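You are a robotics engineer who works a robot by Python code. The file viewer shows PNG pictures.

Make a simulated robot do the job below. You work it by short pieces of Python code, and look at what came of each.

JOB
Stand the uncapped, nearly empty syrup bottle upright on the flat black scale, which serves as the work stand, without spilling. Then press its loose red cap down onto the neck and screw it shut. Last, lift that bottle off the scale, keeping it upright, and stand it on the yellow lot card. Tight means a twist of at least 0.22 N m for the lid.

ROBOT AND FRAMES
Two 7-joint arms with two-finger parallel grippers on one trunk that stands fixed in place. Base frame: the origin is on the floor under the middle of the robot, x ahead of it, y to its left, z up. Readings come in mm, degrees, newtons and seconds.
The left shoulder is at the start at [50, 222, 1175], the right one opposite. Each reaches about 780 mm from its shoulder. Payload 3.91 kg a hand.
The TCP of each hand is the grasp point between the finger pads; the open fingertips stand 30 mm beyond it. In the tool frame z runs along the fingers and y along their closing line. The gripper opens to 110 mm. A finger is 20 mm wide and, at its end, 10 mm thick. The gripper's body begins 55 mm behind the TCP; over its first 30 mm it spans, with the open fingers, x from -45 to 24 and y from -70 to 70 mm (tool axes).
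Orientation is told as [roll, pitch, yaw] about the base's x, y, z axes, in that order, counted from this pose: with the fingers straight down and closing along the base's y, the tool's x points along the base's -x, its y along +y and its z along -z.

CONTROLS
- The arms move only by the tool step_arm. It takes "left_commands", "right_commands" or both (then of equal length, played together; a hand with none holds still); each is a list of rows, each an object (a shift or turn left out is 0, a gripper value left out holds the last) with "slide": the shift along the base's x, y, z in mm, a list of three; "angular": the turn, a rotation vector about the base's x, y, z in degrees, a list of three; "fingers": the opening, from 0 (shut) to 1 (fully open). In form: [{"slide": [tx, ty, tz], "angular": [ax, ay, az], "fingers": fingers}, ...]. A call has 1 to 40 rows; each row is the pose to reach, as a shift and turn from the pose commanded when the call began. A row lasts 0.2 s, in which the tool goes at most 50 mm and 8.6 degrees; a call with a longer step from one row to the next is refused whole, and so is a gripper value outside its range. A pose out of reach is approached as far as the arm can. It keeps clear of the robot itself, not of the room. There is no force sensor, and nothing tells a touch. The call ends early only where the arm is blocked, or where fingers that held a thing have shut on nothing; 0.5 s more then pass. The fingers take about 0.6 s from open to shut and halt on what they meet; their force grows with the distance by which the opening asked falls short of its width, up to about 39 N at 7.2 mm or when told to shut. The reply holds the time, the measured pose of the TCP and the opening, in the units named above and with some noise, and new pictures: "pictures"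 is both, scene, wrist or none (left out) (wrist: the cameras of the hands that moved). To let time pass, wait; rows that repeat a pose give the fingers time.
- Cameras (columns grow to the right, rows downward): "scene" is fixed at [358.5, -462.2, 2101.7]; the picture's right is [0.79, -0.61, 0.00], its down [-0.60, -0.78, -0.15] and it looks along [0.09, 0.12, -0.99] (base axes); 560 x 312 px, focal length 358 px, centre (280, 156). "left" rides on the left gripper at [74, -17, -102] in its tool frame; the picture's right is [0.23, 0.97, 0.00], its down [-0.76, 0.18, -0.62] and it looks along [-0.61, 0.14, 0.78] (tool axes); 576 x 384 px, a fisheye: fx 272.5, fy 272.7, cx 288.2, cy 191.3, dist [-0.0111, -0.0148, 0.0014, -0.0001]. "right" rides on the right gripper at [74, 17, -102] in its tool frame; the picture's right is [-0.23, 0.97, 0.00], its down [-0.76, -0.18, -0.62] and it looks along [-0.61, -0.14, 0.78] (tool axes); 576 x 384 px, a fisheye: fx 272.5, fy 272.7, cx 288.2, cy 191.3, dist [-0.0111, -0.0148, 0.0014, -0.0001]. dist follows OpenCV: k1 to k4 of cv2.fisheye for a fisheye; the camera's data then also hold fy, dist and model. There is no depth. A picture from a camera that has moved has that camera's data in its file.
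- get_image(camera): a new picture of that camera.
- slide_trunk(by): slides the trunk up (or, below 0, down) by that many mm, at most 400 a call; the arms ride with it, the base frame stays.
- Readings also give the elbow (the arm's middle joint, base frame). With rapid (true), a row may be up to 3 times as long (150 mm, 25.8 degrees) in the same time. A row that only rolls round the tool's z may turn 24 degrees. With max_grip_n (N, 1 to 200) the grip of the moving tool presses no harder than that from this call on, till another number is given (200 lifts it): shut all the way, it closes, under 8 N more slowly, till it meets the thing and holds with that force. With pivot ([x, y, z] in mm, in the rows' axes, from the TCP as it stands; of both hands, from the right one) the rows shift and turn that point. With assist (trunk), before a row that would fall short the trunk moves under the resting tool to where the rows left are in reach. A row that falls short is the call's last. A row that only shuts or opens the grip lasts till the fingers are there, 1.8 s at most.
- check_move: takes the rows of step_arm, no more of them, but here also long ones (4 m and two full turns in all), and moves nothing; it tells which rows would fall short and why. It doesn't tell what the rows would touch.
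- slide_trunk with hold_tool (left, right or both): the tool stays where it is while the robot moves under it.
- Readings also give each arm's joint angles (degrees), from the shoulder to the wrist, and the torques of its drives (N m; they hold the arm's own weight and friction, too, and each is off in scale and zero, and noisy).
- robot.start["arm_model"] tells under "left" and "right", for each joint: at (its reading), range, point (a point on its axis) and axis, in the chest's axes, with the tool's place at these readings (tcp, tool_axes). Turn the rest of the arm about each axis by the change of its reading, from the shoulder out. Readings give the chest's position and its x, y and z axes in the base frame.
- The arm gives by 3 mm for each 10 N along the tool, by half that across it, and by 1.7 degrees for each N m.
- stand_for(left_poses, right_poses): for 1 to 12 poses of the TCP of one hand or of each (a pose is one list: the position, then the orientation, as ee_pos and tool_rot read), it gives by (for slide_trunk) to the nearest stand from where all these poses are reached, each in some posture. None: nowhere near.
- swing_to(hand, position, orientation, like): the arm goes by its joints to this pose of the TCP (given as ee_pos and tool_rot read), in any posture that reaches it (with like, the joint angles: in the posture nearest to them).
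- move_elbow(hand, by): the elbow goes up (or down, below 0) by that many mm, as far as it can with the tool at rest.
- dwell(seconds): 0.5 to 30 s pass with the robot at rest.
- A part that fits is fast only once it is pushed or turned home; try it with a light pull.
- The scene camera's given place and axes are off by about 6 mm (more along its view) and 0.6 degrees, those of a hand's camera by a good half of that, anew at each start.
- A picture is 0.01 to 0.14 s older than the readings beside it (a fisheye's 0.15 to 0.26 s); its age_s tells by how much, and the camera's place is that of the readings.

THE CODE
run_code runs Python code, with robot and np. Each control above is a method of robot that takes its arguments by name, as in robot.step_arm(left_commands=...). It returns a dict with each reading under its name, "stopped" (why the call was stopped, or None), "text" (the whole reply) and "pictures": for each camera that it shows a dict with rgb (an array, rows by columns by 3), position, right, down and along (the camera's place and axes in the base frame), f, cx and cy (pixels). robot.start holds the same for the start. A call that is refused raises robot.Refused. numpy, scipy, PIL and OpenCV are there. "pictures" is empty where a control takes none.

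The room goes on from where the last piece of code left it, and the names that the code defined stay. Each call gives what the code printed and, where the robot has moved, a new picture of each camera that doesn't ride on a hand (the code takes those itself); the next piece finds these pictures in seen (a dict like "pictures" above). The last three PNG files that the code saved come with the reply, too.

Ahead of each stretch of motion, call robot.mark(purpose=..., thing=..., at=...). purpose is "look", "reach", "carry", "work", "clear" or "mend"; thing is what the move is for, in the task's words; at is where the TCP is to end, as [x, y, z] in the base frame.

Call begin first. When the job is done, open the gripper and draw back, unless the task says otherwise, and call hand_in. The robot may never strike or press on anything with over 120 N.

Request:
begin()

```text
The code runs in /workdir/runs/start0.
t: 0.0
left_ee_pos: [337.1, -59.0, 1309.5]
left_tool_rot: [0.0, 0.0, 0.1]
left_opening: 109.9
left_joint angles: [133.3, -1.8, -81.7, 64.6, -51.1, 111.6, -102.5]
left_joint torques: [9.36, 3.44, 3.81, -2.35, -0.04, -0.08, 0.1]
left_elbow: [264.8, 191.1, 1381.2]
right_ee_pos: [229.9, -253.1, 1310.0]
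right_tool_rot: [0.1, -0.1, 0.0]
right_opening: 109.9
right_joint angles: [5.7, 130.6, 45.0, 109.3, -29.7, 110.9, -132.7]
right_joint torques: [3.01, 6.11, 3.15, -3.88, 0.07, -0.06, 0.0]
right_elbow: [44.6, -438.2, 1380.3]
trunk travel left (down, up): [-417.0, 65.0]
chest position: [0.5, -0.5, 1175.3]
chest axes: [[1.0, -0.0002, 0.0], [0.0002, 1.0, 0.0], [0.0, 0.0, 1.0]]
at 0 s; pictures: scene
```

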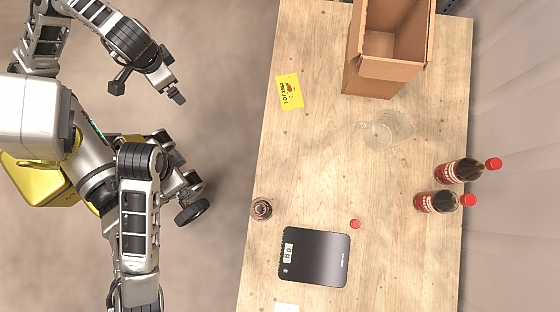

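```python
from PIL import Image
import json
print({k:v for k,v in robot.start.items() if k not in('pictures','text')})
def save(p,name,scale=1,crop=None):
    im=Image.fromarray(p['rgb'])
    if crop: im=im.crop(crop)
    if scale!=1: im=im.resize((int(im.width*scale),int(im.height*scale)),Image.BICUBIC)
    im.save(name)
P={}
for c in ['scene','left','right']:
    r=robot.get_image(camera=c)
    P[c]=r['pictures'][c]
    print(c,{k:v for k,v in P[c].items() if k!='rgb'})
save(P['scene'],'scene.png',3)
save(P['left'],'left.png',2)
save(P['right'],'right.png',2)
```

```text
{'stopped': None, 't': 0.0, 'left_ee_pos': [337.1, -59.0, 1309.5], 'left_tool_rot': [0.0, 0.0, 0.1], 'left_opening': 109.9, 'left_joint angles': [133.3, -1.8, -81.7, 64.6, -51.1, 111.6, -102.5], 'left_joint torques': [9.36, 3.44, 3.81, -2.35, -0.04, -0.08, 0.1], 'left_elbow': [264.8, 191.1, 1381.2], 'right_ee_pos': [229.9, -253.1, 1310.0], 'right_tool_rot': [0.1, -0.1, 0.0], 'right_opening': 109.9, 'right_joint angles': [5.7, 130.6, 45.0, 109.3, -29.7, 110.9, -132.7], 'right_joint torques': [3.01, 6.11, 3.15, -3.88, 0.07, -0.06, 0.0], 'right_elbow': [44.6, -438.2, 1380.3], 'trunk travel left (down, up)': [-417.0, 65.0], 'chest position': [0.5, -0.5, 1175.3], 'chest axes': [[1.0, -0.0002, 0.0], [0.0002, 1.0, 0.0], [0.0, 0.0, 1.0]], 'arm_model': {'left': {'at': [133.35, -1.77, -81.71, 64.62, -51.06, 111.64, -102.49], 'range': [[-66.0, 170.0], [-23.0, 147.0], [-147.0, 147.0], [2.0, 144.0], [-164.0, 164.0], [-115.0, 115.0], [-172.0, 172.0]], 'point': [[50.0, 157.8, 0.0], [50.0, 222.2, 0.0], [114.9, 219.5, 61.3], [263.9, 193.3, 205.9], [296.7, 117.6, 251.6], [336.3, -60.0, 324.1], [336.3, -60.0, 269.1]], 'axis': [[0.0, -1.0, 0.0], [-0.6864, 0.0, 0.7272], [-0.7268, 0.0308, -0.6861], [0.676, -0.1442, -0.7226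], [-0.2021, 0.9068, -0.37], [0.9761, 0.2175, 0.0], [-0.0003, 0.0013, 1.0]], 'slides': [False, False, False, False, False, False, False], 'tcp': [336.3, -60.2, 134.1], 'tool_axes': [[-1.0, -0.0012, -0.0003], [-0.0012, 1.0, -0.0013], [0.0003, -0.0013, -1.0]]}, 'right': {'at': [5.74, 130.56, 45.05, 109.31, -29.74, 110.94, -132.75], 'range': [[-66.0, 170.0], [-23.0, 147.0], [-147.0, 147.0], [2.0, 144.0], [-164.0, 164.0], [-115.0, 115.0], [-172.0, 172.0]], 'point': [[50.0, -157.8, 0.0], [50.0, -222.2, 0.0], [44.2, -290.1, 57.8], [43.6, -439.1, 204.6], [105.1, -387.3, 253.8], [229.3, -253.0, 323.9], [229.3, -253.0, 268.9]], 'axis': [[0.0, -1.0, 0.0], [-0.995, 0.0, -0.1001], [-0.0651, -0.7598, 0.6469], [-0.7579, 0.4594, 0.4633], [0.6342, 0.6855, 0.3577], [-0.7341, 0.6791, 0.0], [0.0001, 0.0002, -1.0]], 'slides': [False, False, False, False, False, False, False], 'tcp': [229.3, -253.0, 133.9], 'tool_axes': [[-1.0, 0.0004, -0.0001], [0.0004, 1.0, 0.0002], [0.0001, 0.0002, -1.0]]}}}
scene {'position': array([ 358.5, -462.2, 2101.7]), 'right': array([ 0.7927, -0.6096,  0.    ]), 'down': array([-0.6029, -0.7841, -0.1474]), 'along': array([ 0.0899,  0.1168, -0.9891]), 'f': 357.6, 'cx': 280.0, 'cy': 156.0, 'age_s': 0.036}
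left {'position': array([ 261. ,  -77.8, 1411.6]), 'right': array([-0.2283,  0.9736, -0.0013]), 'down': array([0.7616, 0.1794, 0.6227]), 'along': array([ 0.6065,  0.1411, -0.7824]), 'f': 272.5, 'cx': 288.2, 'cy': 191.3, 'fy': 272.7, 'dist': array([-0.0111, -0.0148,  0.0014, -0.0001]), 'model': 'fisheye', 'age_s': 0.186}
right {'position': array([ 153.8, -236. , 1411.4]), 'right': array([0.2289, 0.9734, 0.0011]), 'down': array([ 0.7608, -0.1796,  0.6237]), 'along': array([ 0.6072, -0.1419, -0.7817]), 'f': 272.5, 'cx': 288.2, 'cy': 191.3, 'fy': 272.7, 'dist': array([-0.0111, -0.0148,  0.0014, -0.0001]), 'model': 'fisheye', 'age_s': 0.187}
at 0 s; pictures: scene.png, left.png, right.png
```

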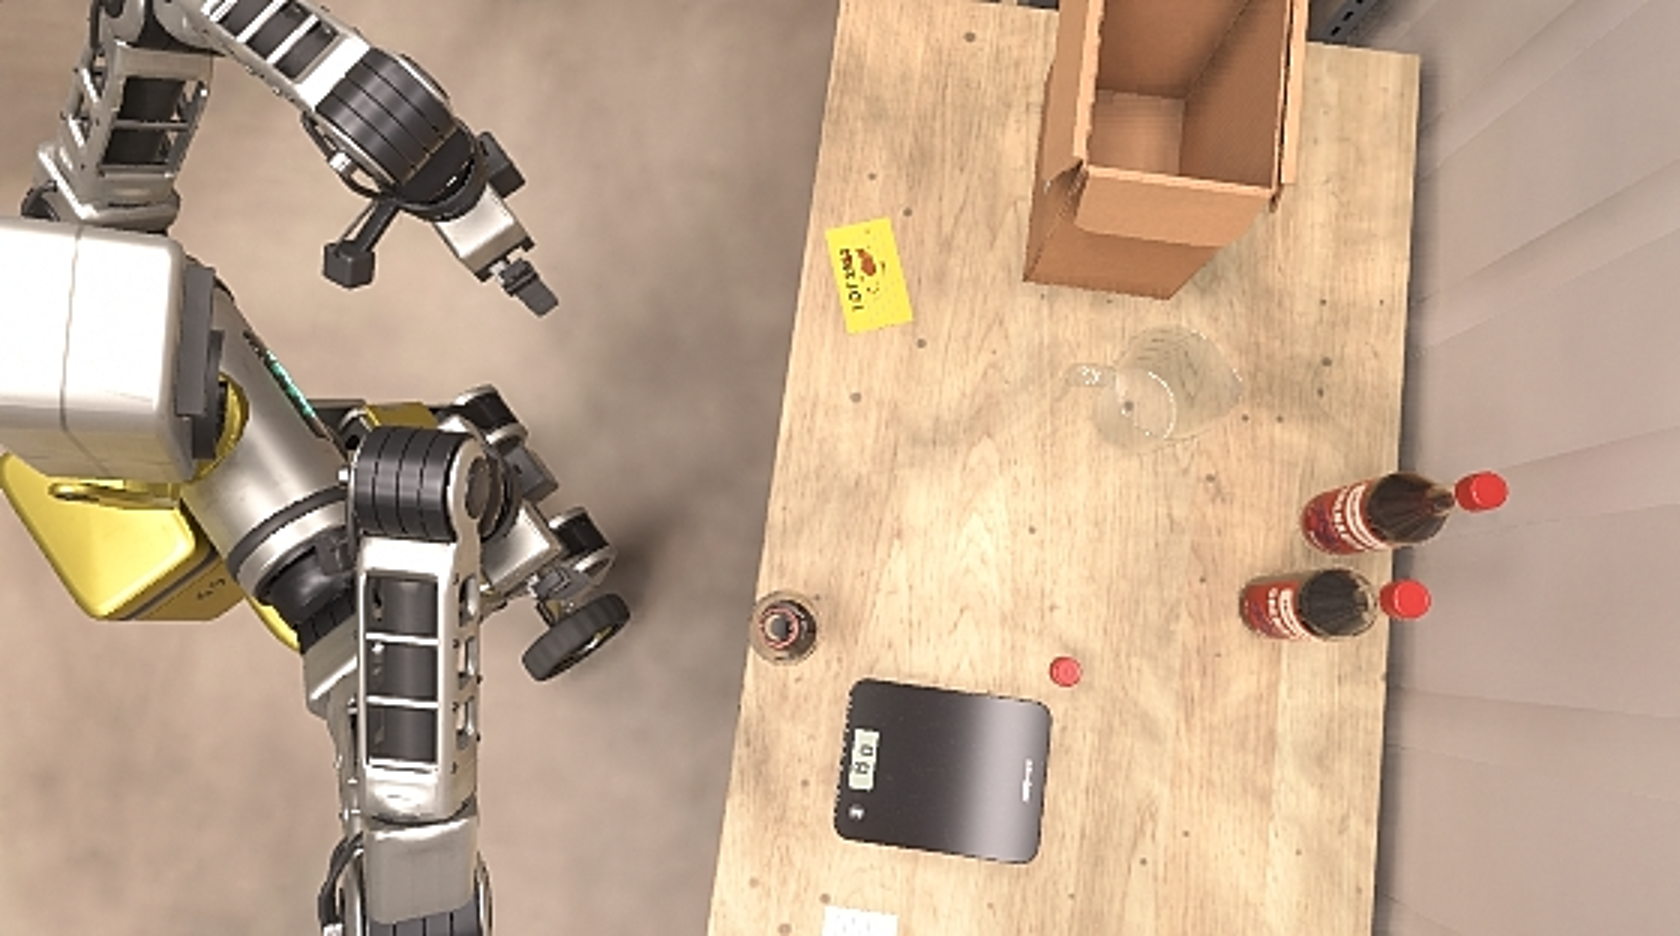

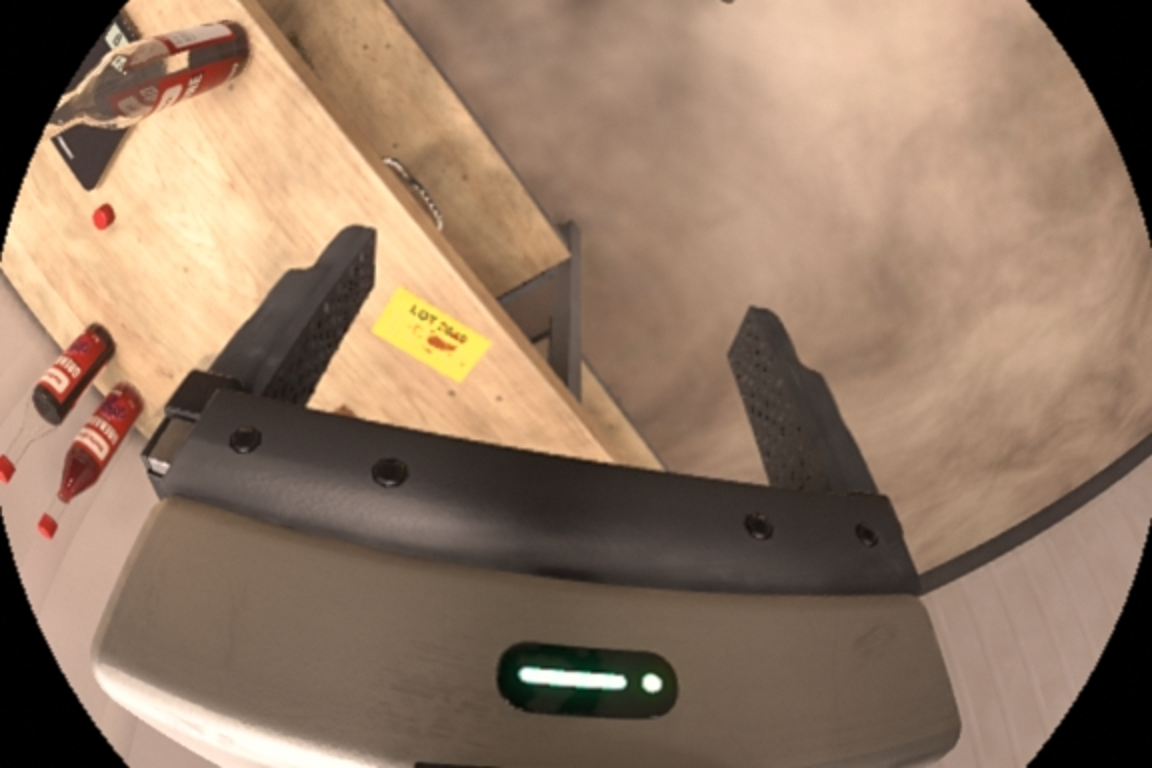

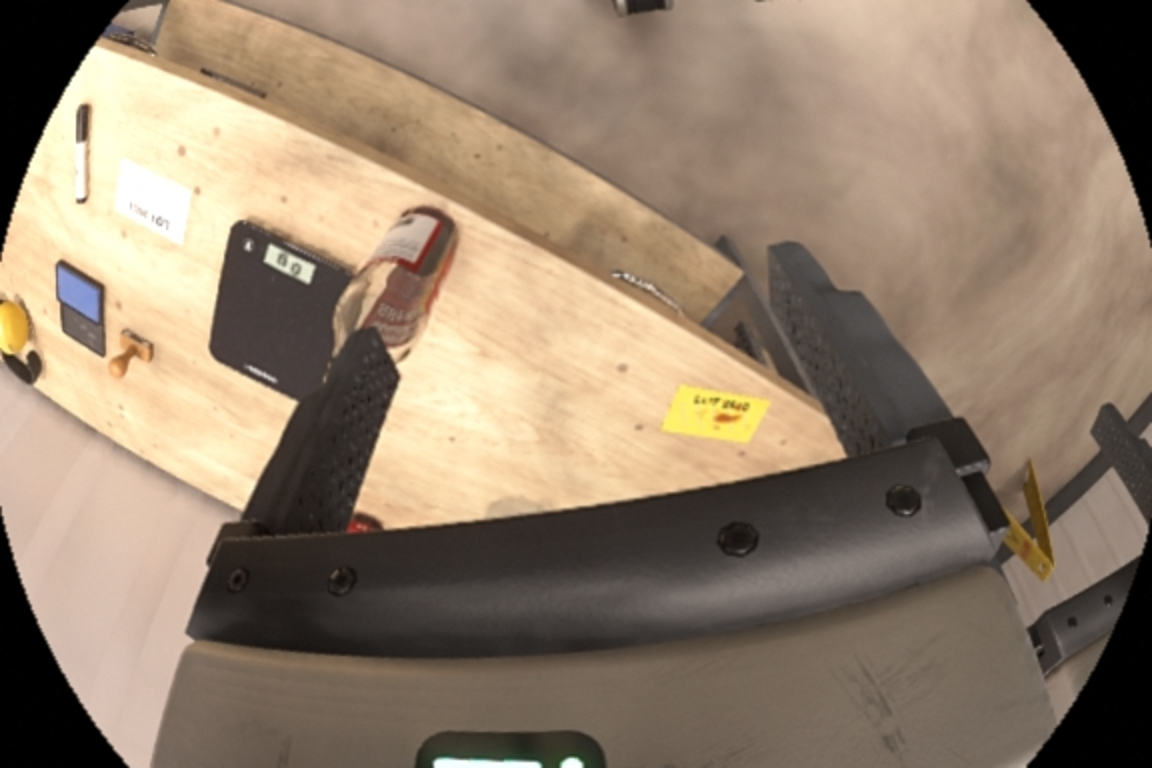

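```python
import cv2
from PIL import ImageDraw
from scipy.spatial.transform import Rotation as Rot
def ray(p,u,v):
    if p.get('model')=='fisheye':
        K=np.array([[p['f'],0,p['cx']],[0,p['fy'],p['cy']],[0,0,1.]])
        xd=(u-p['cx'])/p['f']; yd=(v-p['cy'])/p['fy']
        rd=np.hypot(xd,yd); k=p['dist']; th=rd
        for _ in range(20):
            f=th*(1+k[0]*th**2+k[1]*th**4+k[2]*th**6+k[3]*th**8)-rd
            df=1+3*k[0]*th**2+5*k[1]*th**4+7*k[2]*th**6+9*k[3]*th**8
            th-=f/df
        s=np.sin(th)/max(rd,1e-9)
        d=np.array([xd*s,yd*s,np.cos(th)])
    else:
        d=np.array([(u-p['cx'])/p['f'],(v-p['cy'])/p['f'],1.])
    w=d[0]*np.array(p['right'])+d[1]*np.array(p['down'])+d[2]*np.array(p['along'])
    return np.array(p['position'],float),w/np.linalg.norm(w)
def proj(p,X):
    X=np.atleast_2d(X).astype(float)-p['position']
    x=X@p['right'];y=X@p['down'];z=X@p['along']
    if p.get('model')=='fisheye':
        r=np.hypot(x,y);th=np.arctan2(r,z);k=p['dist']
        td=th*(1+k[0]*th**2+k[1]*th**4+k[2]*th**6+k[3]*th**8)
        return np.stack([p['cx']+p['f']*td*x/np.maximum(r,1e-9),p['cy']+p['fy']*td*y/np.maximum(r,1e-9)],1)
    return np.stack([p['cx']+p['f']*x/z,p['cy']+p['f']*y/z],1)
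def onz(p,u,v,z):
    o,d=ray(p,u,v); return o+d*(z-o[2])/d[2]
def tri(obs):
    A=np.zeros((3,3));b=np.zeros(3);R=[]
    for p,u,v in obs:
        o,d=ray(p,u,v);M=np.eye(3)-np.outer(d,d);A+=M;b+=M@o;R.append((o,M))
    X=np.linalg.solve(A,b)
    return X,[round(float(np.linalg.norm(M@(X-o))),1) for o,M in R]
def zoom(p,name,box,s=8,pts=None,step=10):
    # grid labels are pixel-centre coordinates
    x0,y0,x1,y1=box
    im=Image.fromarray(p['rgb']).crop(box).resize(((x1-x0)*s,(y1-y0)*s),Image.BICUBIC)
    d=ImageDraw.Draw(im)
    for x in range((x0//step+1)*step,x1,step):
        X=(x-x0+.5)*s; d.line([(X,0),(X,10)],fill=(0,255,255)); d.text((X+2,10),str(x),fill=(0,0,255))
        for y in range((y0//step+1)*step,y1,step):
            Y=(y-y0+.5)*s; d.line([(X-2,Y),(X+2,Y)],fill=(0,200,255));d.line([(X,Y-2),(X,Y+2)],fill=(0,200,255))
    for y in range((y0//step+1)*step,y1,step):
        Y=(y-y0+.5)*s; d.line([(0,Y),(10,Y)],fill=(0,255,255)); d.text((12,Y-5),str(y),fill=(0,0,255))
    if pts is not None:
        for u,v in pts:
            X=(u-x0+.5)*s;Y=(v-y0+.5)*s; d.ellipse([X-1.5,Y-1.5,X+1.5,Y+1.5],fill=(0,255,0))
    im.save(name)
zoom(P['scene'],'a.png',(235,60,385,300),5)
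zoom(P['left'],'b.png',(0,0,260,200),5)
zoom(P['right'],'c.png',(90,90,400,240),5)
```

```text
at 0 s; pictures: a.png, b.png, c.png
```

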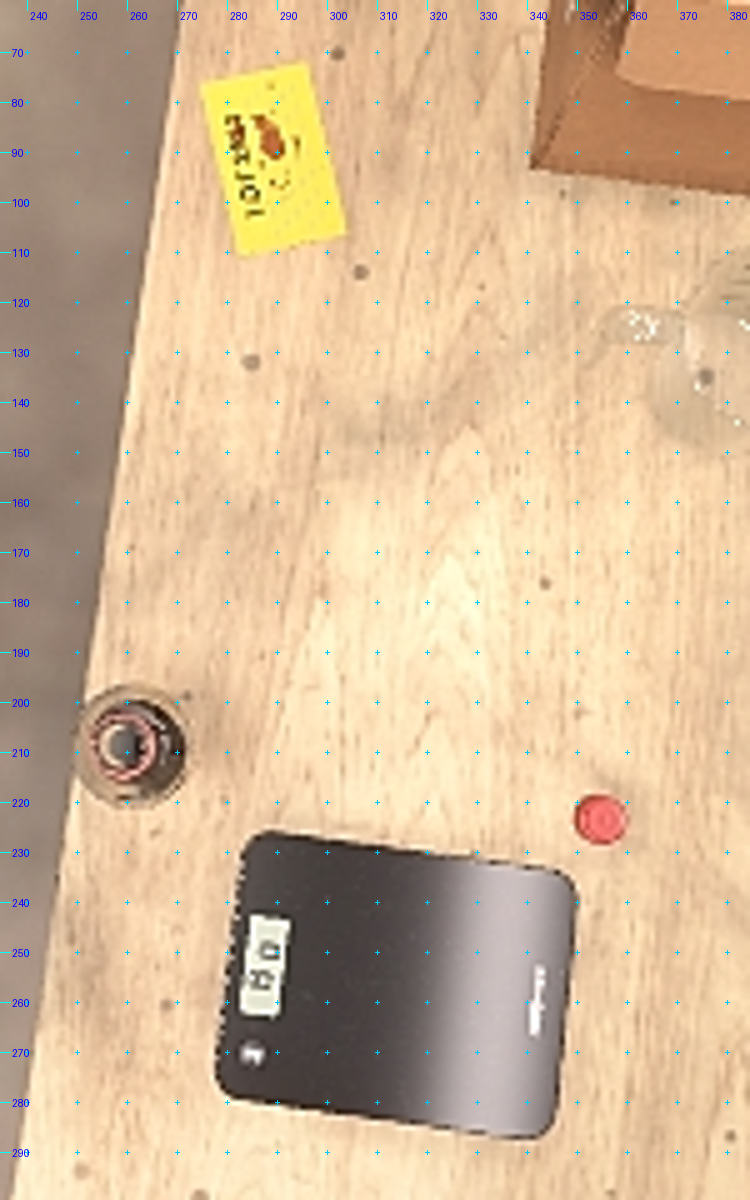

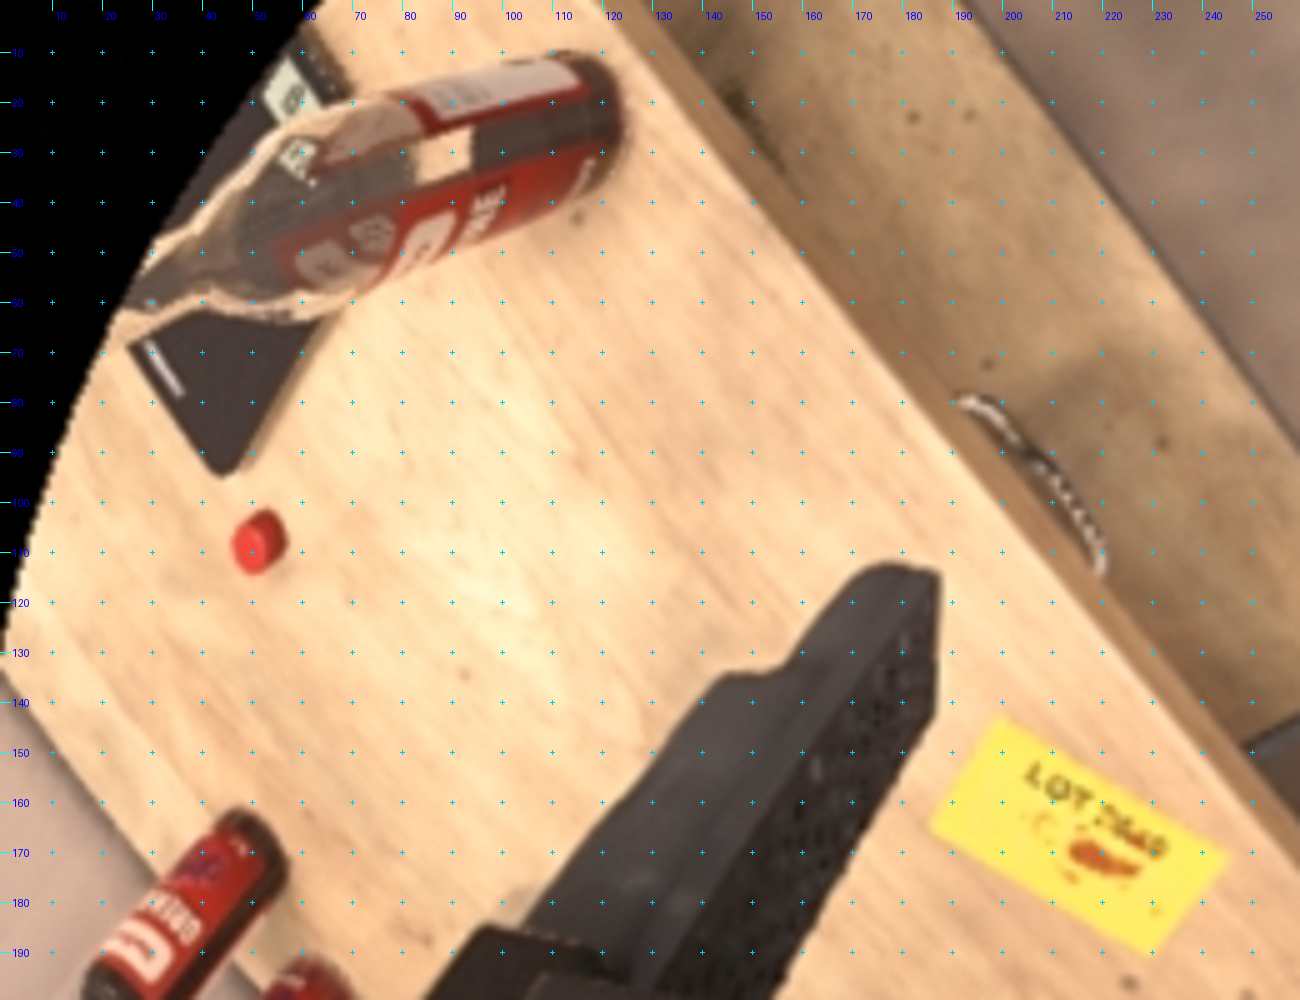

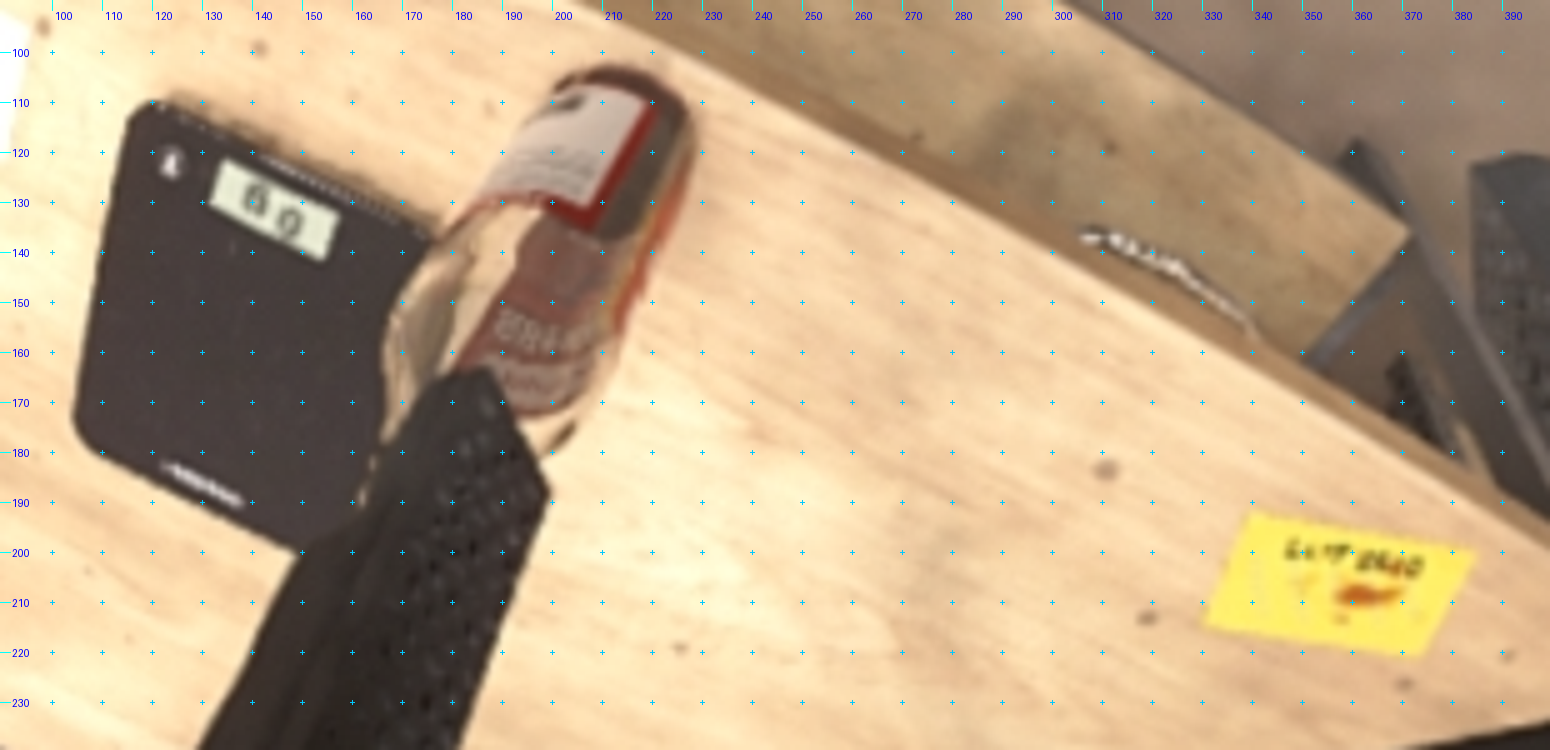

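```python
S,L,R=P['scene'],P['left'],P['right']
C=[((282.5,110.8),(199.5,142.3),(340,192)),((274.3,76.3),(245.8,170.8),(385,199.7)),((295.5,71.8),(229.5,191),(374,221)),((304,106.2),(185.3,165),(330,214.5))]
for s,l,r in C:
    print(tri([(S,*s),(L,*l),(R,*r)]), tri([(L,*l),(R,*r)]))
print('knot',tri([(S,343.6,176),(L,92.5,134.5),(R,225.6,219)]))
print('knot',tri([(S,302,70.2),(L,225.3,196),(R,370.5,226.3)]))
print('knot',tri([(S,284.8,132),(R,310.8,183.5)]))
print('knot',tri([(S,271.8,198.7),(L,115,43)]))
print('knot',tri([(S,267.8,260.5),(R,141.5,99)]))
print('cap',tri([(S,355,223.3),(L,49.5,109)]))
print('button',tri([(S,285,270.2),(R,123.7,122)]))
print('logo',tri([(S,342,259.5),(R,130,186.5)]))
print('disp',tri([(S,292.5,243.3),(R,154.5,141.7)]))
```

```text
(array([ 567.16876712, -204.70799049,  912.39652998]), [2.4, 5.3, 4.4]) (array([ 563.44588351, -205.17493678,  916.16021281]), [4.6, 4.6])
(array([619.14896035, -92.58552437, 913.09844572]), [5.1, 5.6, 4.6]) (array([613.63105035, -95.40465123, 917.69533933]), [4.4, 4.4])
(array([ 687.70702833, -123.60659513,  912.32230659]), [4.5, 6.6, 4.9]) (array([ 678.04828753, -125.94684302,  920.52603607]), [5.1, 5.1])
(array([ 635.76346091, -237.15932391,  910.42708379]), [3.1, 5.9, 5.0]) (array([ 631.98040624, -237.83053983,  913.36197623]), [5.2, 5.2])
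knot (array([ 594.62846491, -505.46673605,  905.31084014]), [0.8, 5.2, 5.3])
knot (array([ 709.93853877, -132.58277259,  908.5158022 ]), [5.4, 7.2, 5.3])
knot (array([ 528.38680276, -268.86354988,  917.1203672 ]), [1.8, 1.8])
knot (array([ 358.73840393, -417.87375635,  904.72573923]), [0.6, 0.6])
knot (array([ 229.85293929, -566.655014  ,  915.43295125]), [1.7, 1.7])
cap (array([ 524.63580128, -647.63780681,  914.15910308]), [0.5, 0.5])
button (array([ 257.23055738, -621.28773604,  935.82976497]), [1.9, 1.9])
logo (array([ 418.69797893, -706.43693231,  933.04216839]), [0.4, 0.4])
disp (array([ 325.95018868, -570.7422527 ,  933.84029333]), [1.4, 1.4])
at 0 s; pictures: none, as the robot has not moved
```

```python
zoom(P['scene'],'a.png',(400,145,515,225),10)
zoom(P['left'],'b.png',(0,150,90,280),8)
zoom(P['scene'],'c.png',(240,190,285,230),20,step=5)
AM=robot.start['arm_model']
def fk(hand,q,chest=(0.5,-0.5,1175.3),full=False):
    m=AM[hand];T=np.eye(4);pts=[];axs=[]
    for i in range(7):
        a=np.array(m['axis'][i]);a=a/np.linalg.norm(a);p=np.array(m['point'][i])
        pts.append(T[:3,:3]@p+T[:3,3]+chest);axs.append(T[:3,:3]@a)
        Rm=Rot.from_rotvec(a*np.radians(q[i]-m['at'][i])).as_matrix()
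        Ti=np.eye(4);Ti[:3,:3]=Rm;Ti[:3,3]=p-Rm@p;T=T@Ti
    tcp=T[:3,:3]@np.array(m['tcp'])+T[:3,3]+chest
    Rt=T[:3,:3]@np.array(m['tool_axes']).T
    return (tcp,Rt,np.array(pts),np.array(axs)) if full else (tcp,Rt)
for e in [2,10,15,20,25,30,40,50]:
    q=list(AM['right']['at']);q[3]=e
    _,_,pts,_=fk('right',q,full=True);print(e,np.linalg.norm(pts[5]-pts[1]))
for uv in [(283,224.5),(351,234),(345,288.5),(276.5,279)]: print(onz(S,*uv,933))
print(onz(S,260.5,208.5,1090),onz(S,259.3,208.6,1190))
```

```text
2 586.1875368112924
10 586.8396546460115
15 585.7953852995367
20 583.6363179911833
25 580.3665659391721
30 575.9923584109002
40 563.9659997990971
50 547.6488521876126
[ 336.74403753 -506.44228402  933.        ]
[ 490.99900257 -662.76655237  933.        ]
[ 370.36599523 -780.80749394  933.        ]
[ 217.74359322 -627.34707723  933.        ]
[ 316.62117148 -427.24057216 1090.        ] [ 318.2107767  -429.05002892 1190.        ]
at 0 s; pictures: a.png, b.png, c.png
```

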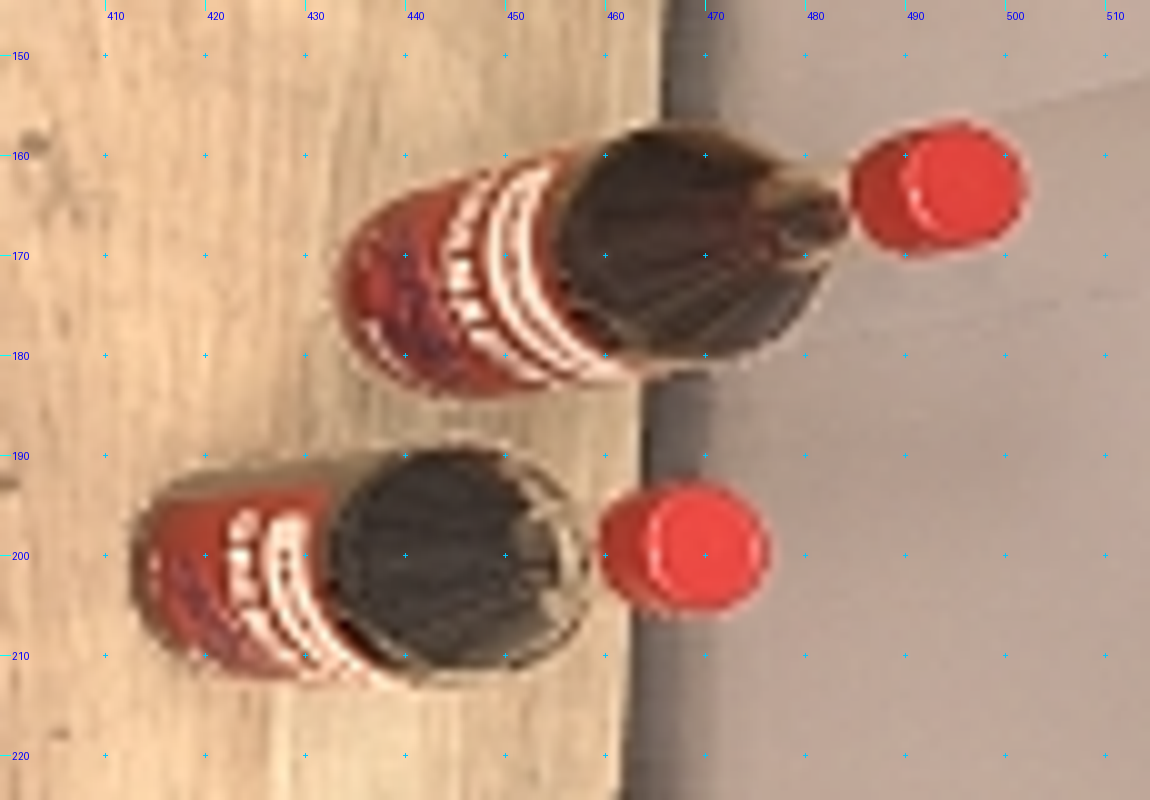

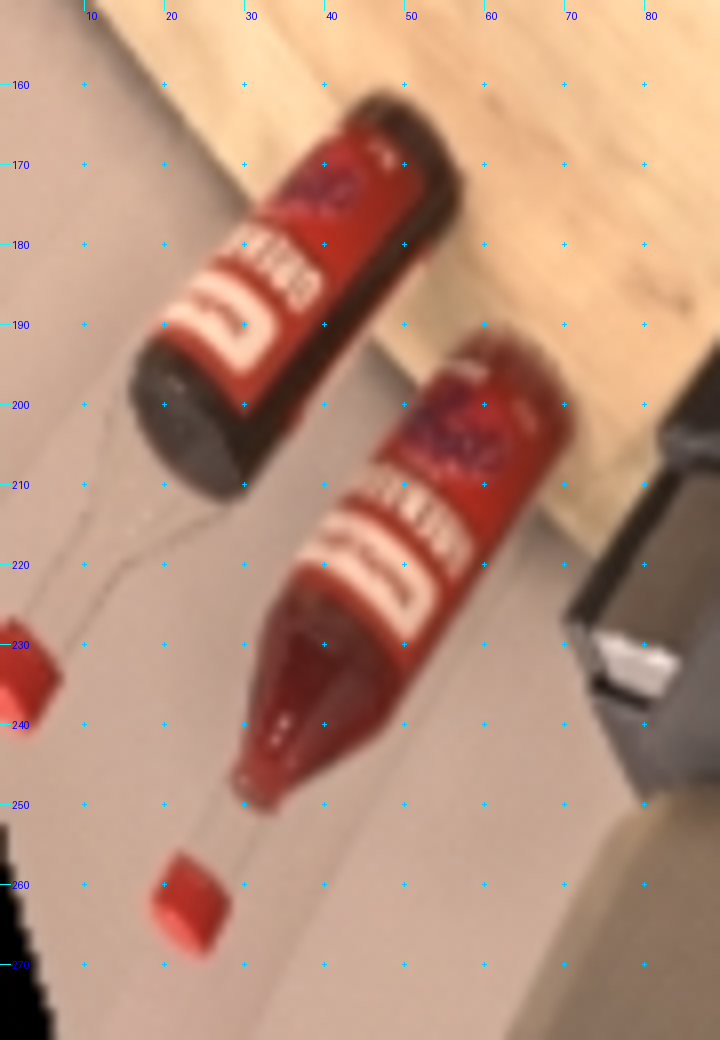

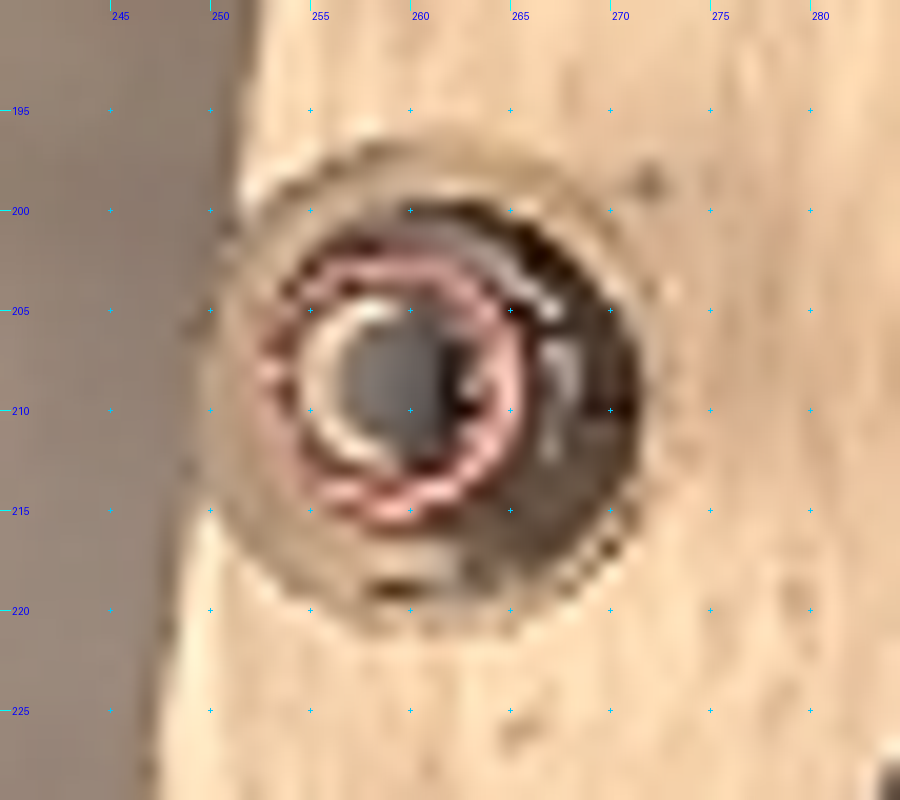

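```python
print(tri([(S,496,163),(L,21.3,265.5)]))
def rect(p,z,x0,x1,y0,y1,res=1.0):
    xs=np.arange(x0,x1,res);ys=np.arange(y1,y0,-res)
    X,Y=np.meshgrid(xs,ys)
    uv=proj(p,np.stack([X.ravel(),Y.ravel(),np.full(X.size,z)],1)).astype(np.float32)
    return cv2.remap(p['rgb'],uv[:,0].reshape(X.shape),uv[:,1].reshape(X.shape),cv2.INTER_CUBIC)
ims=[rect(p,910,100,800,-850,-50) for p in (S,L,R)]
Image.fromarray(np.hstack(ims)).save('a.png')
def RT(rpy):
    return Rot.from_euler('xyz',rpy,degrees=True).as_matrix()@np.diag([-1.,1,-1])
def RPY(Rm):
    return Rot.from_matrix(Rm@np.diag([-1.,1,-1])).as_euler('xyz',degrees=True)
st=robot.start
Rt=RT(st['right_tool_rot']);tp=np.array(st['right_ee_pos'])
pts=[tp+Rt@np.array([x,y,z]) for x in(-10,10) for y in(-55,55) for z in (30,20,10,0,-10,-20)]
zoom(R,'b.png',(100,100,500,300),4,pts=proj(R,pts),step=20)
```

```text
(array([ 868.8708211 , -708.81869017, 1189.16643193]), [2.2, 2.2])
at 0 s; pictures: b.png
```

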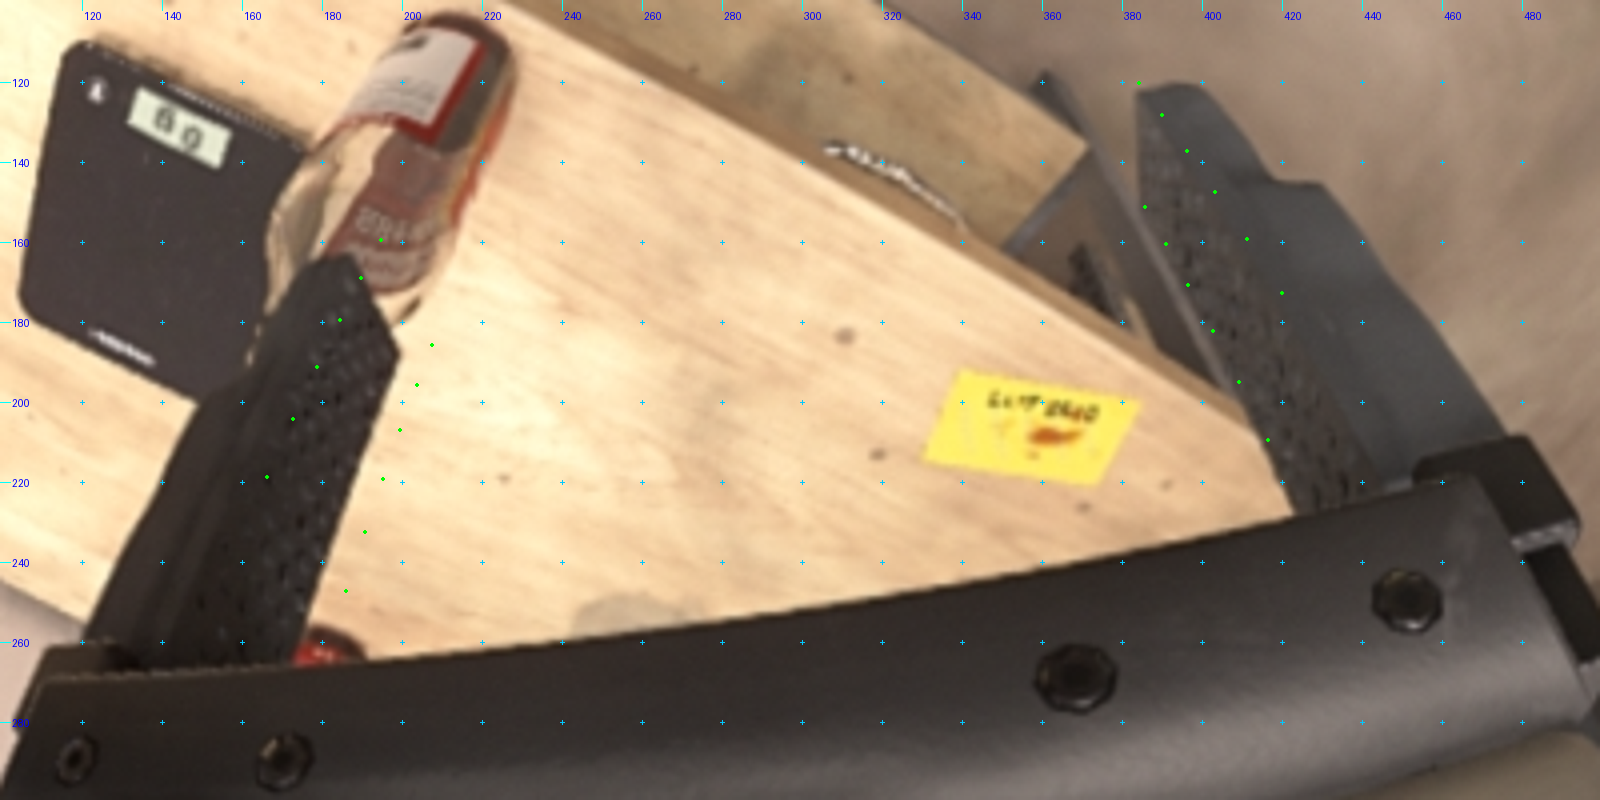

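View /workdir/runs/start0/a.png

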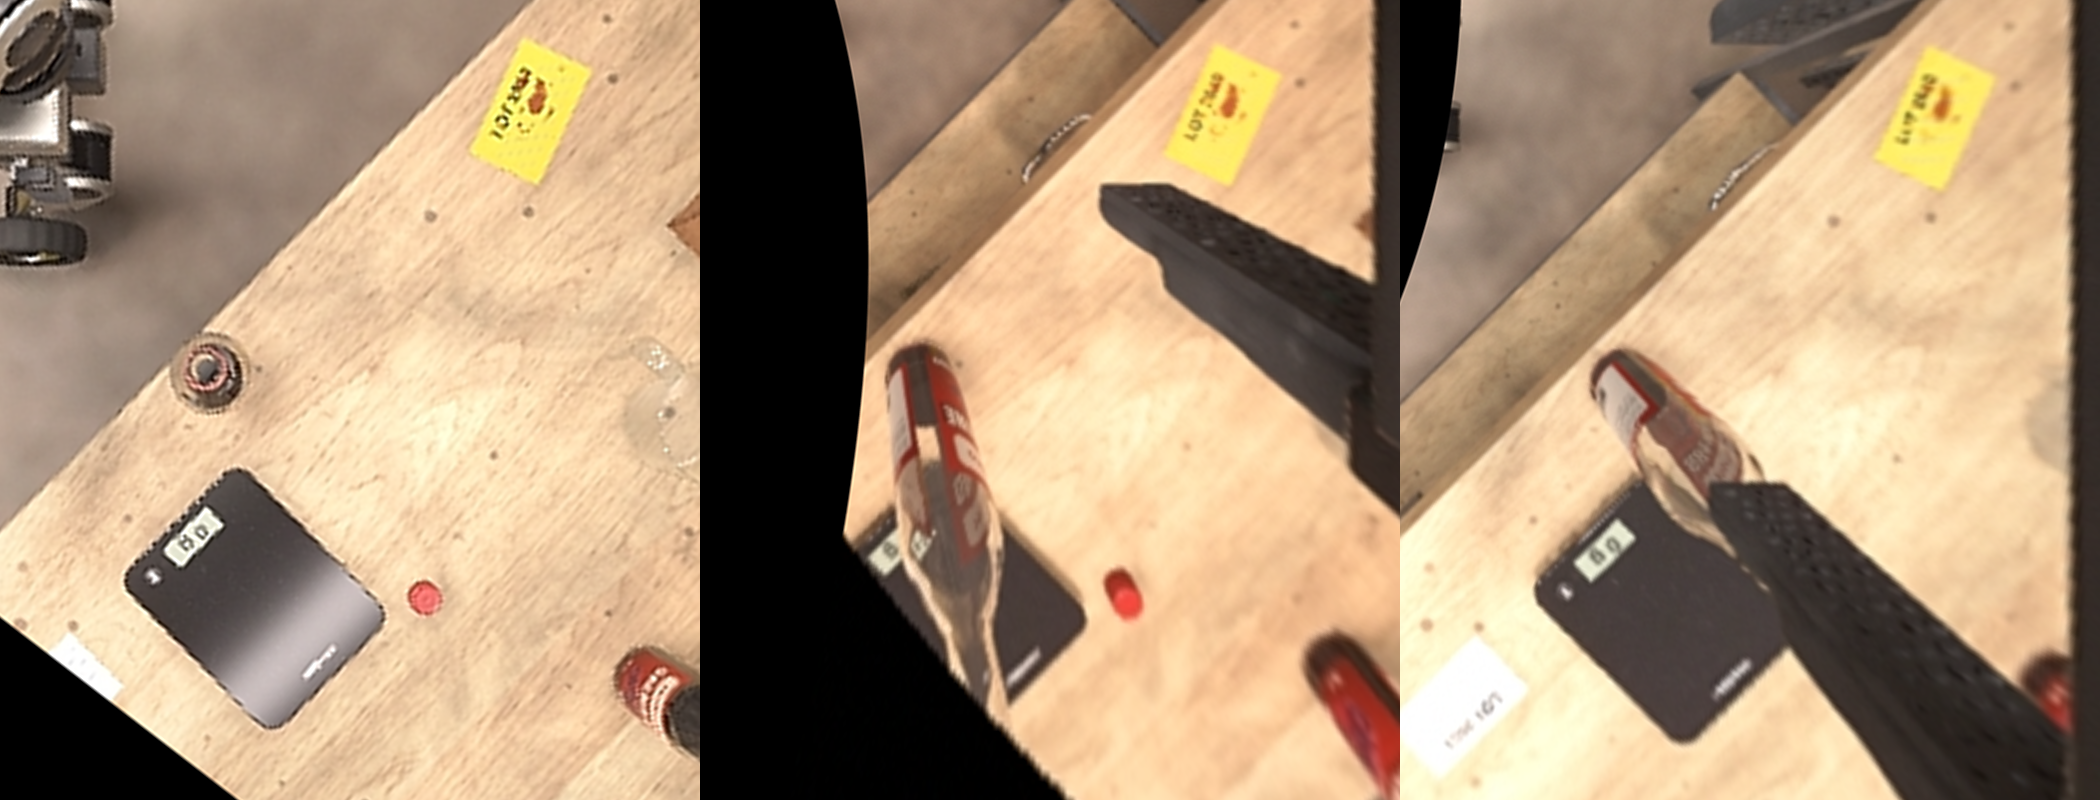

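```python
r=robot.get_image(camera='right');print(r['text']);print(r.keys())
from scipy.spatial.transform import Slerp
def TR(yaw,tilt=0):
    # tilt>0: fingers lean towards the yaw direction (away from the camera side)
    return Rot.from_euler('z',yaw,degrees=True).as_matrix()@Rot.from_euler('y',-tilt,degrees=True).as_matrix()@np.diag([-1.,1,-1])
cmd={'p':np.array([229.9,-253.2,1309.7]),'R':TR(0)}
def row(p,Rm,f=None):
    d={'slide':[float(x) for x in np.array(p)-cmd['p']],'angular':[float(x) for x in Rot.from_matrix(Rm@cmd['R'].T).as_rotvec(degrees=True)]}
    if f is not None:d['fingers']=float(f)
    return d
W=[([317,-428,1250],TR(-50)),([317,-428,1175],TR(-50)),([317,-428,1225],TR(-50)),([348,-645,1225],TR(-58)),([348,-645,1198],TR(-58)),([348,-645,1255],TR(-58)),([450,-600,1230],TR(-55,18)),([515,-640,1020],TR(-55,18)),([520,-643,943],TR(-55,18))]
r=robot.check_move(right_commands=[row(*w) for w in W]);print(r['text'])
```

```text
taken
dict_keys(['stopped', 'text', 'taken', 'pictures'])
right hand would fall short: row 9 (row 9: joint 1 at its end (1 is at the shoulder); short by 46.0 mm and 0.0 degrees; another posture of the arm reaches the last pose; with assist the robot looks for a place from which the rows are in reach)
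at 0 s; pictures: scene
```

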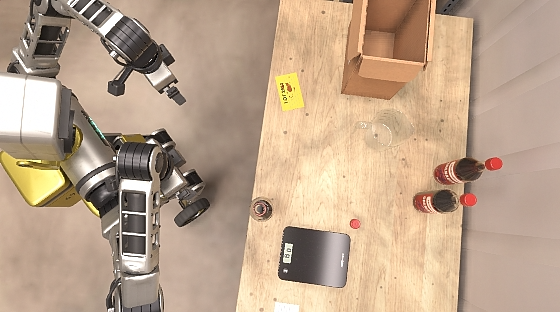

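```python
from scipy.optimize import least_squares
rng=np.array(AM['right']['range'])
def ik(p,Rm,q0,zc=1175.3,margin=3):
    def f(q):
        t,Rt=fk('right',q,(0.5,-0.5,zc))
        return np.r_[t-p,3*Rot.from_matrix(Rt@Rm.T).as_rotvec(degrees=True),0.002*(q-q0)]
    q0=np.clip(q0,rng[:,0]+margin+.1,rng[:,1]-margin-.1)
    s=least_squares(f,q0,bounds=(rng[:,0]+margin,rng[:,1]-margin),max_nfev=60)
    return np.round(s.x),round(float(np.linalg.norm(s.fun[:6])),1)
np.set_printoptions(suppress=True,precision=2,linewidth=160)
capc=np.array([524,-648,920.])
qa=np.array([-50,135,70,40,10,80,-160.]);qb=np.array([120,45,-100,40,10,80,-160.])
for zc in(1175,1120,1060):
  for tilt in(20,25,30,35):
    Rm=TR(-52,tilt);p=capc-Rm[:,2]*18
    print(zc,tilt,ik(p,Rm,qa,zc),ik(p,Rm,qb,zc))
```

```text
1175 20 (array([ -63.,  133.,   -0.,   52.,  -34.,   37., -152.]), 19.9) (array([  97.,   55., -132.,   36.,  -68.,   56., -149.]), 0.0)
1175 25 (array([ -63.,  134.,   -0.,   54.,  -39.,   33., -147.]), 11.6) (array([ 103.,   58., -137.,   46.,  -76.,   49., -139.]), 0.0)
1175 30 (array([ -63.,  134.,   -0.,   57.,  -47.,   29., -139.]), 4.3) (array([ 100.,   63., -128.,   54.,  -93.,   48., -130.]), 0.0)
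1175 35 (array([ -62.,  133.,    1.,   60.,  -64.,   25., -124.]), 0.0) (array([ 102.,   65., -130.,   60., -103.,   45., -120.]), 0.0)
1120 20 (array([ -63.,  136.,   -0.,   42.,  -28.,   50., -158.]), 3.8) (array([ 106.,   56., -132.,   38.,  -72.,   63., -148.]), 0.0)
1120 25 (array([ -61.,  129.,   15.,   49.,  -55.,   48., -145.]), 0.0) (array([ 110.,   60., -133.,   49.,  -82.,   58., -140.]), 0.0)
1120 30 (array([ -56.,  128.,   11.,   57.,  -63.,   41., -136.]), 0.0) (array([ 114.,   62., -139.,   57.,  -88.,   53., -132.]), 0.0)
1120 35 (array([ -53.,  130.,    3.,   63.,  -69.,   33., -126.]), 0.0) (array([ 114.,   66., -134.,   63., -101.,   51., -123.]), 0.0)
1060 20 (array([ -61.,  130.,   23.,   36.,  -53.,   64., -153.]), 0.0) (array([ 112.,   55., -130.,   36.,  -75.,   70., -150.]), 0.0)
1060 25 (array([ -54.,  129.,   16.,   47.,  -57.,   55., -146.]), 0.0) (array([ 118.,   59., -136.,   47.,  -80.,   64., -142.]), 0.0)
1060 30 (array([ -49.,  127.,   14.,   56.,  -66.,   50., -138.]), 0.0) (array([ 119.,   64., -131.,   56.,  -92.,   63., -135.]), 0.0)
1060 35 (array([ -45.,  127.,    9.,   63.,  -74.,   44., -129.]), 0.0) (array([ 123.,   66., -136.,   63.,  -99.,   58., -128.]), 0.0)
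at 0 s; pictures: none, as the robot has not moved
```

```python
from scipy.ndimage import gaussian_filter1d
cmd['f']=1.0
LOG=[]
def plan(W,v=40,w=7,blend=20,nmin=2):
    # W: list of (pos,R[,opening 0..1]); smooth path from the commanded pose
    ps=[cmd['p']]+[np.array(x[0],float) for x in W];Rs=[cmd['R']]+[x[1] for x in W]
    fs=[cmd['f']]
    for x in W: fs.append(x[2] if len(x)>2 else fs[-1])
    d=[max(np.linalg.norm(ps[i+1]-ps[i])/v,np.degrees(Rot.from_matrix(Rs[i+1]@Rs[i].T).magnitude())/w,1e-3) for i in range(len(W))]
    s=np.r_[0,np.cumsum(d)];N=600;u=np.linspace(0,s[-1],N)
    rv=(Slerp(s,Rot.from_matrix(Rs))(u)*Rot.from_matrix(Rs[0]).inv()).as_rotvec(degrees=True)
    X=np.c_[np.stack([np.interp(u,s,np.array(ps)[:,k]) for k in range(3)],1)-ps[0],rv,np.interp(u,s,fs)]
    if len(W)>1 and blend>0:
        sg=blend/v/s[-1]*N/2
        Xp=np.r_[2*X[0]-X[:0:-1],X,2*X[-1]-X[-2::-1]]
        X=gaussian_filter1d(Xp,sg,axis=0)[N-1:2*N-1]
    n=max(nmin,int(np.ceil(s[-1]+2)))
    t=(np.arange(n)+.5);vel=np.minimum(1,np.minimum(t,n-t)/2);ss=np.cumsum(vel)/vel.sum()*s[-1]
    Y=np.stack([np.interp(ss,u,X[:,k]) for k in range(7)],1)
    rows=[{'slide':y[:3].tolist(),'angular':y[3:6].tolist(),'fingers':float(np.clip(y[6],0,1))} for y in Y]
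    return rows,(ps[-1],Rs[-1],fs[-1])
def show(r):
    print(r['t'],r['stopped'],r['right_ee_pos'],r['right_tool_rot'],'open',r['right_opening'],'\n  q',r['right_joint angles'],'\n  tau',r['right_joint torques'],'elbow',r['right_elbow'],'chest',r['chest position'][2])
def go(W,grip=None,**k):
    rows,end=plan(W,**k)
    kw={} if grip is None else {'max_grip_n':grip}
    r=robot.step_arm(right_commands=rows,**kw)
    cmd['p'],cmd['R'],cmd['f']=end
    LOG.append(r);show(r)
    if r['stopped']: print(r['text'])
    return r
V={}
def snap(name,r,n=3):
    ps=[robot.get_image(camera='right')['pictures']['right'] for _ in range(n)]
    p=dict(ps[-1]);p['rgb']=np.mean([q['rgb'].astype(float) for q in ps],0).round().astype(np.uint8)
    for k in('position','right','down','along'): p[k]=np.mean([q[k] for q in ps],0)
    p['r']=r;V[name]=p;print('cam pos spread',np.ptp([q['position'] for q in ps],axis=0));return p
V['start']=dict(R,r=robot.start)
for yw,tl in[(-50,30),(-50,33),(-50,36),(-46,33)]:
    Rm=TR(yw,tl);pc=capc-Rm[:,2]*18
    W=[([317,-428,1250],TR(-50)),([317,-428,1175],TR(-50)),([317,-428,1225],TR(-50)),([348,-645,1225],TR(-58)),([348,-645,1198],TR(-58)),([348,-645,1255],TR(-58)),([450,-600,1230],Rm),(pc+[0,0,60],Rm),(pc,Rm),(pc+[0,0,60],Rm),([450,-600,1230],Rm),([340,-635,1260],TR(-58,tl))]
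    print(yw,tl,robot.check_move(right_commands=[row(*w) for w in W])['text'])
robot.mark(purpose='reach',thing='uncapped syrup bottle',at=[317,-428,1170])
r=go([([314,-424,1250],TR(-50),0.7)])
p=snap('hover1',r);save(p,'a.png',2)
```

```text
-50 30 every row is in reach
-50 33 every row is in reach
-50 36 every row is in reach
-46 33 every row is in reach
2.4 None [313.3, -423.0, 1248.3] [0.1, 0.1, -50.2] open 78.0 
  q [9.9, 127.3, 9.0, 95.3, -50.1, 103.6, -119.9] 
  tau [4.5, 9.45, 4.98, -2.58, -0.01, -0.15, 0.03] elbow [38.6, -458.3, 1357.6] chest 1175.4
cam pos spread [0. 0. 0.]
at 2 s; pictures: scene, a.png
```

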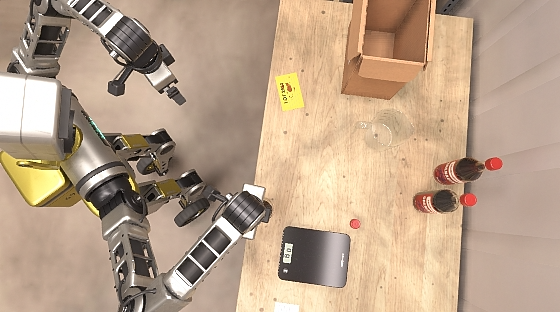

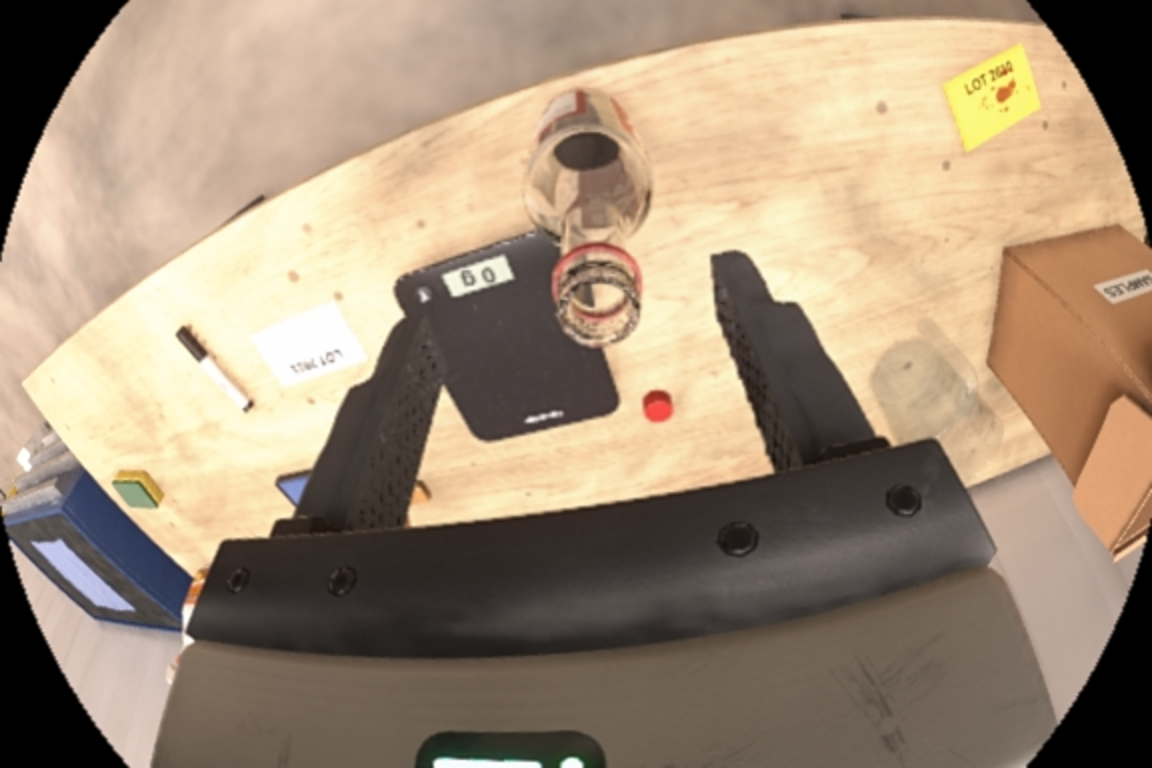

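```python
def gam(p,g=0.6):
    q=dict(p);q['rgb']=(255*(p['rgb']/255.)**g).astype(np.uint8);return q
H=V['hover1']
zoom(gam(H),'a.png',(185,35,400,200),7)
zoom(gam(R),'b.png',(160,105,430,205),6)
zoom(H,'c.png',(255,35,335,180),8,step=5)
```

```text
at 2 s; pictures: a.png, b.png, c.png
```

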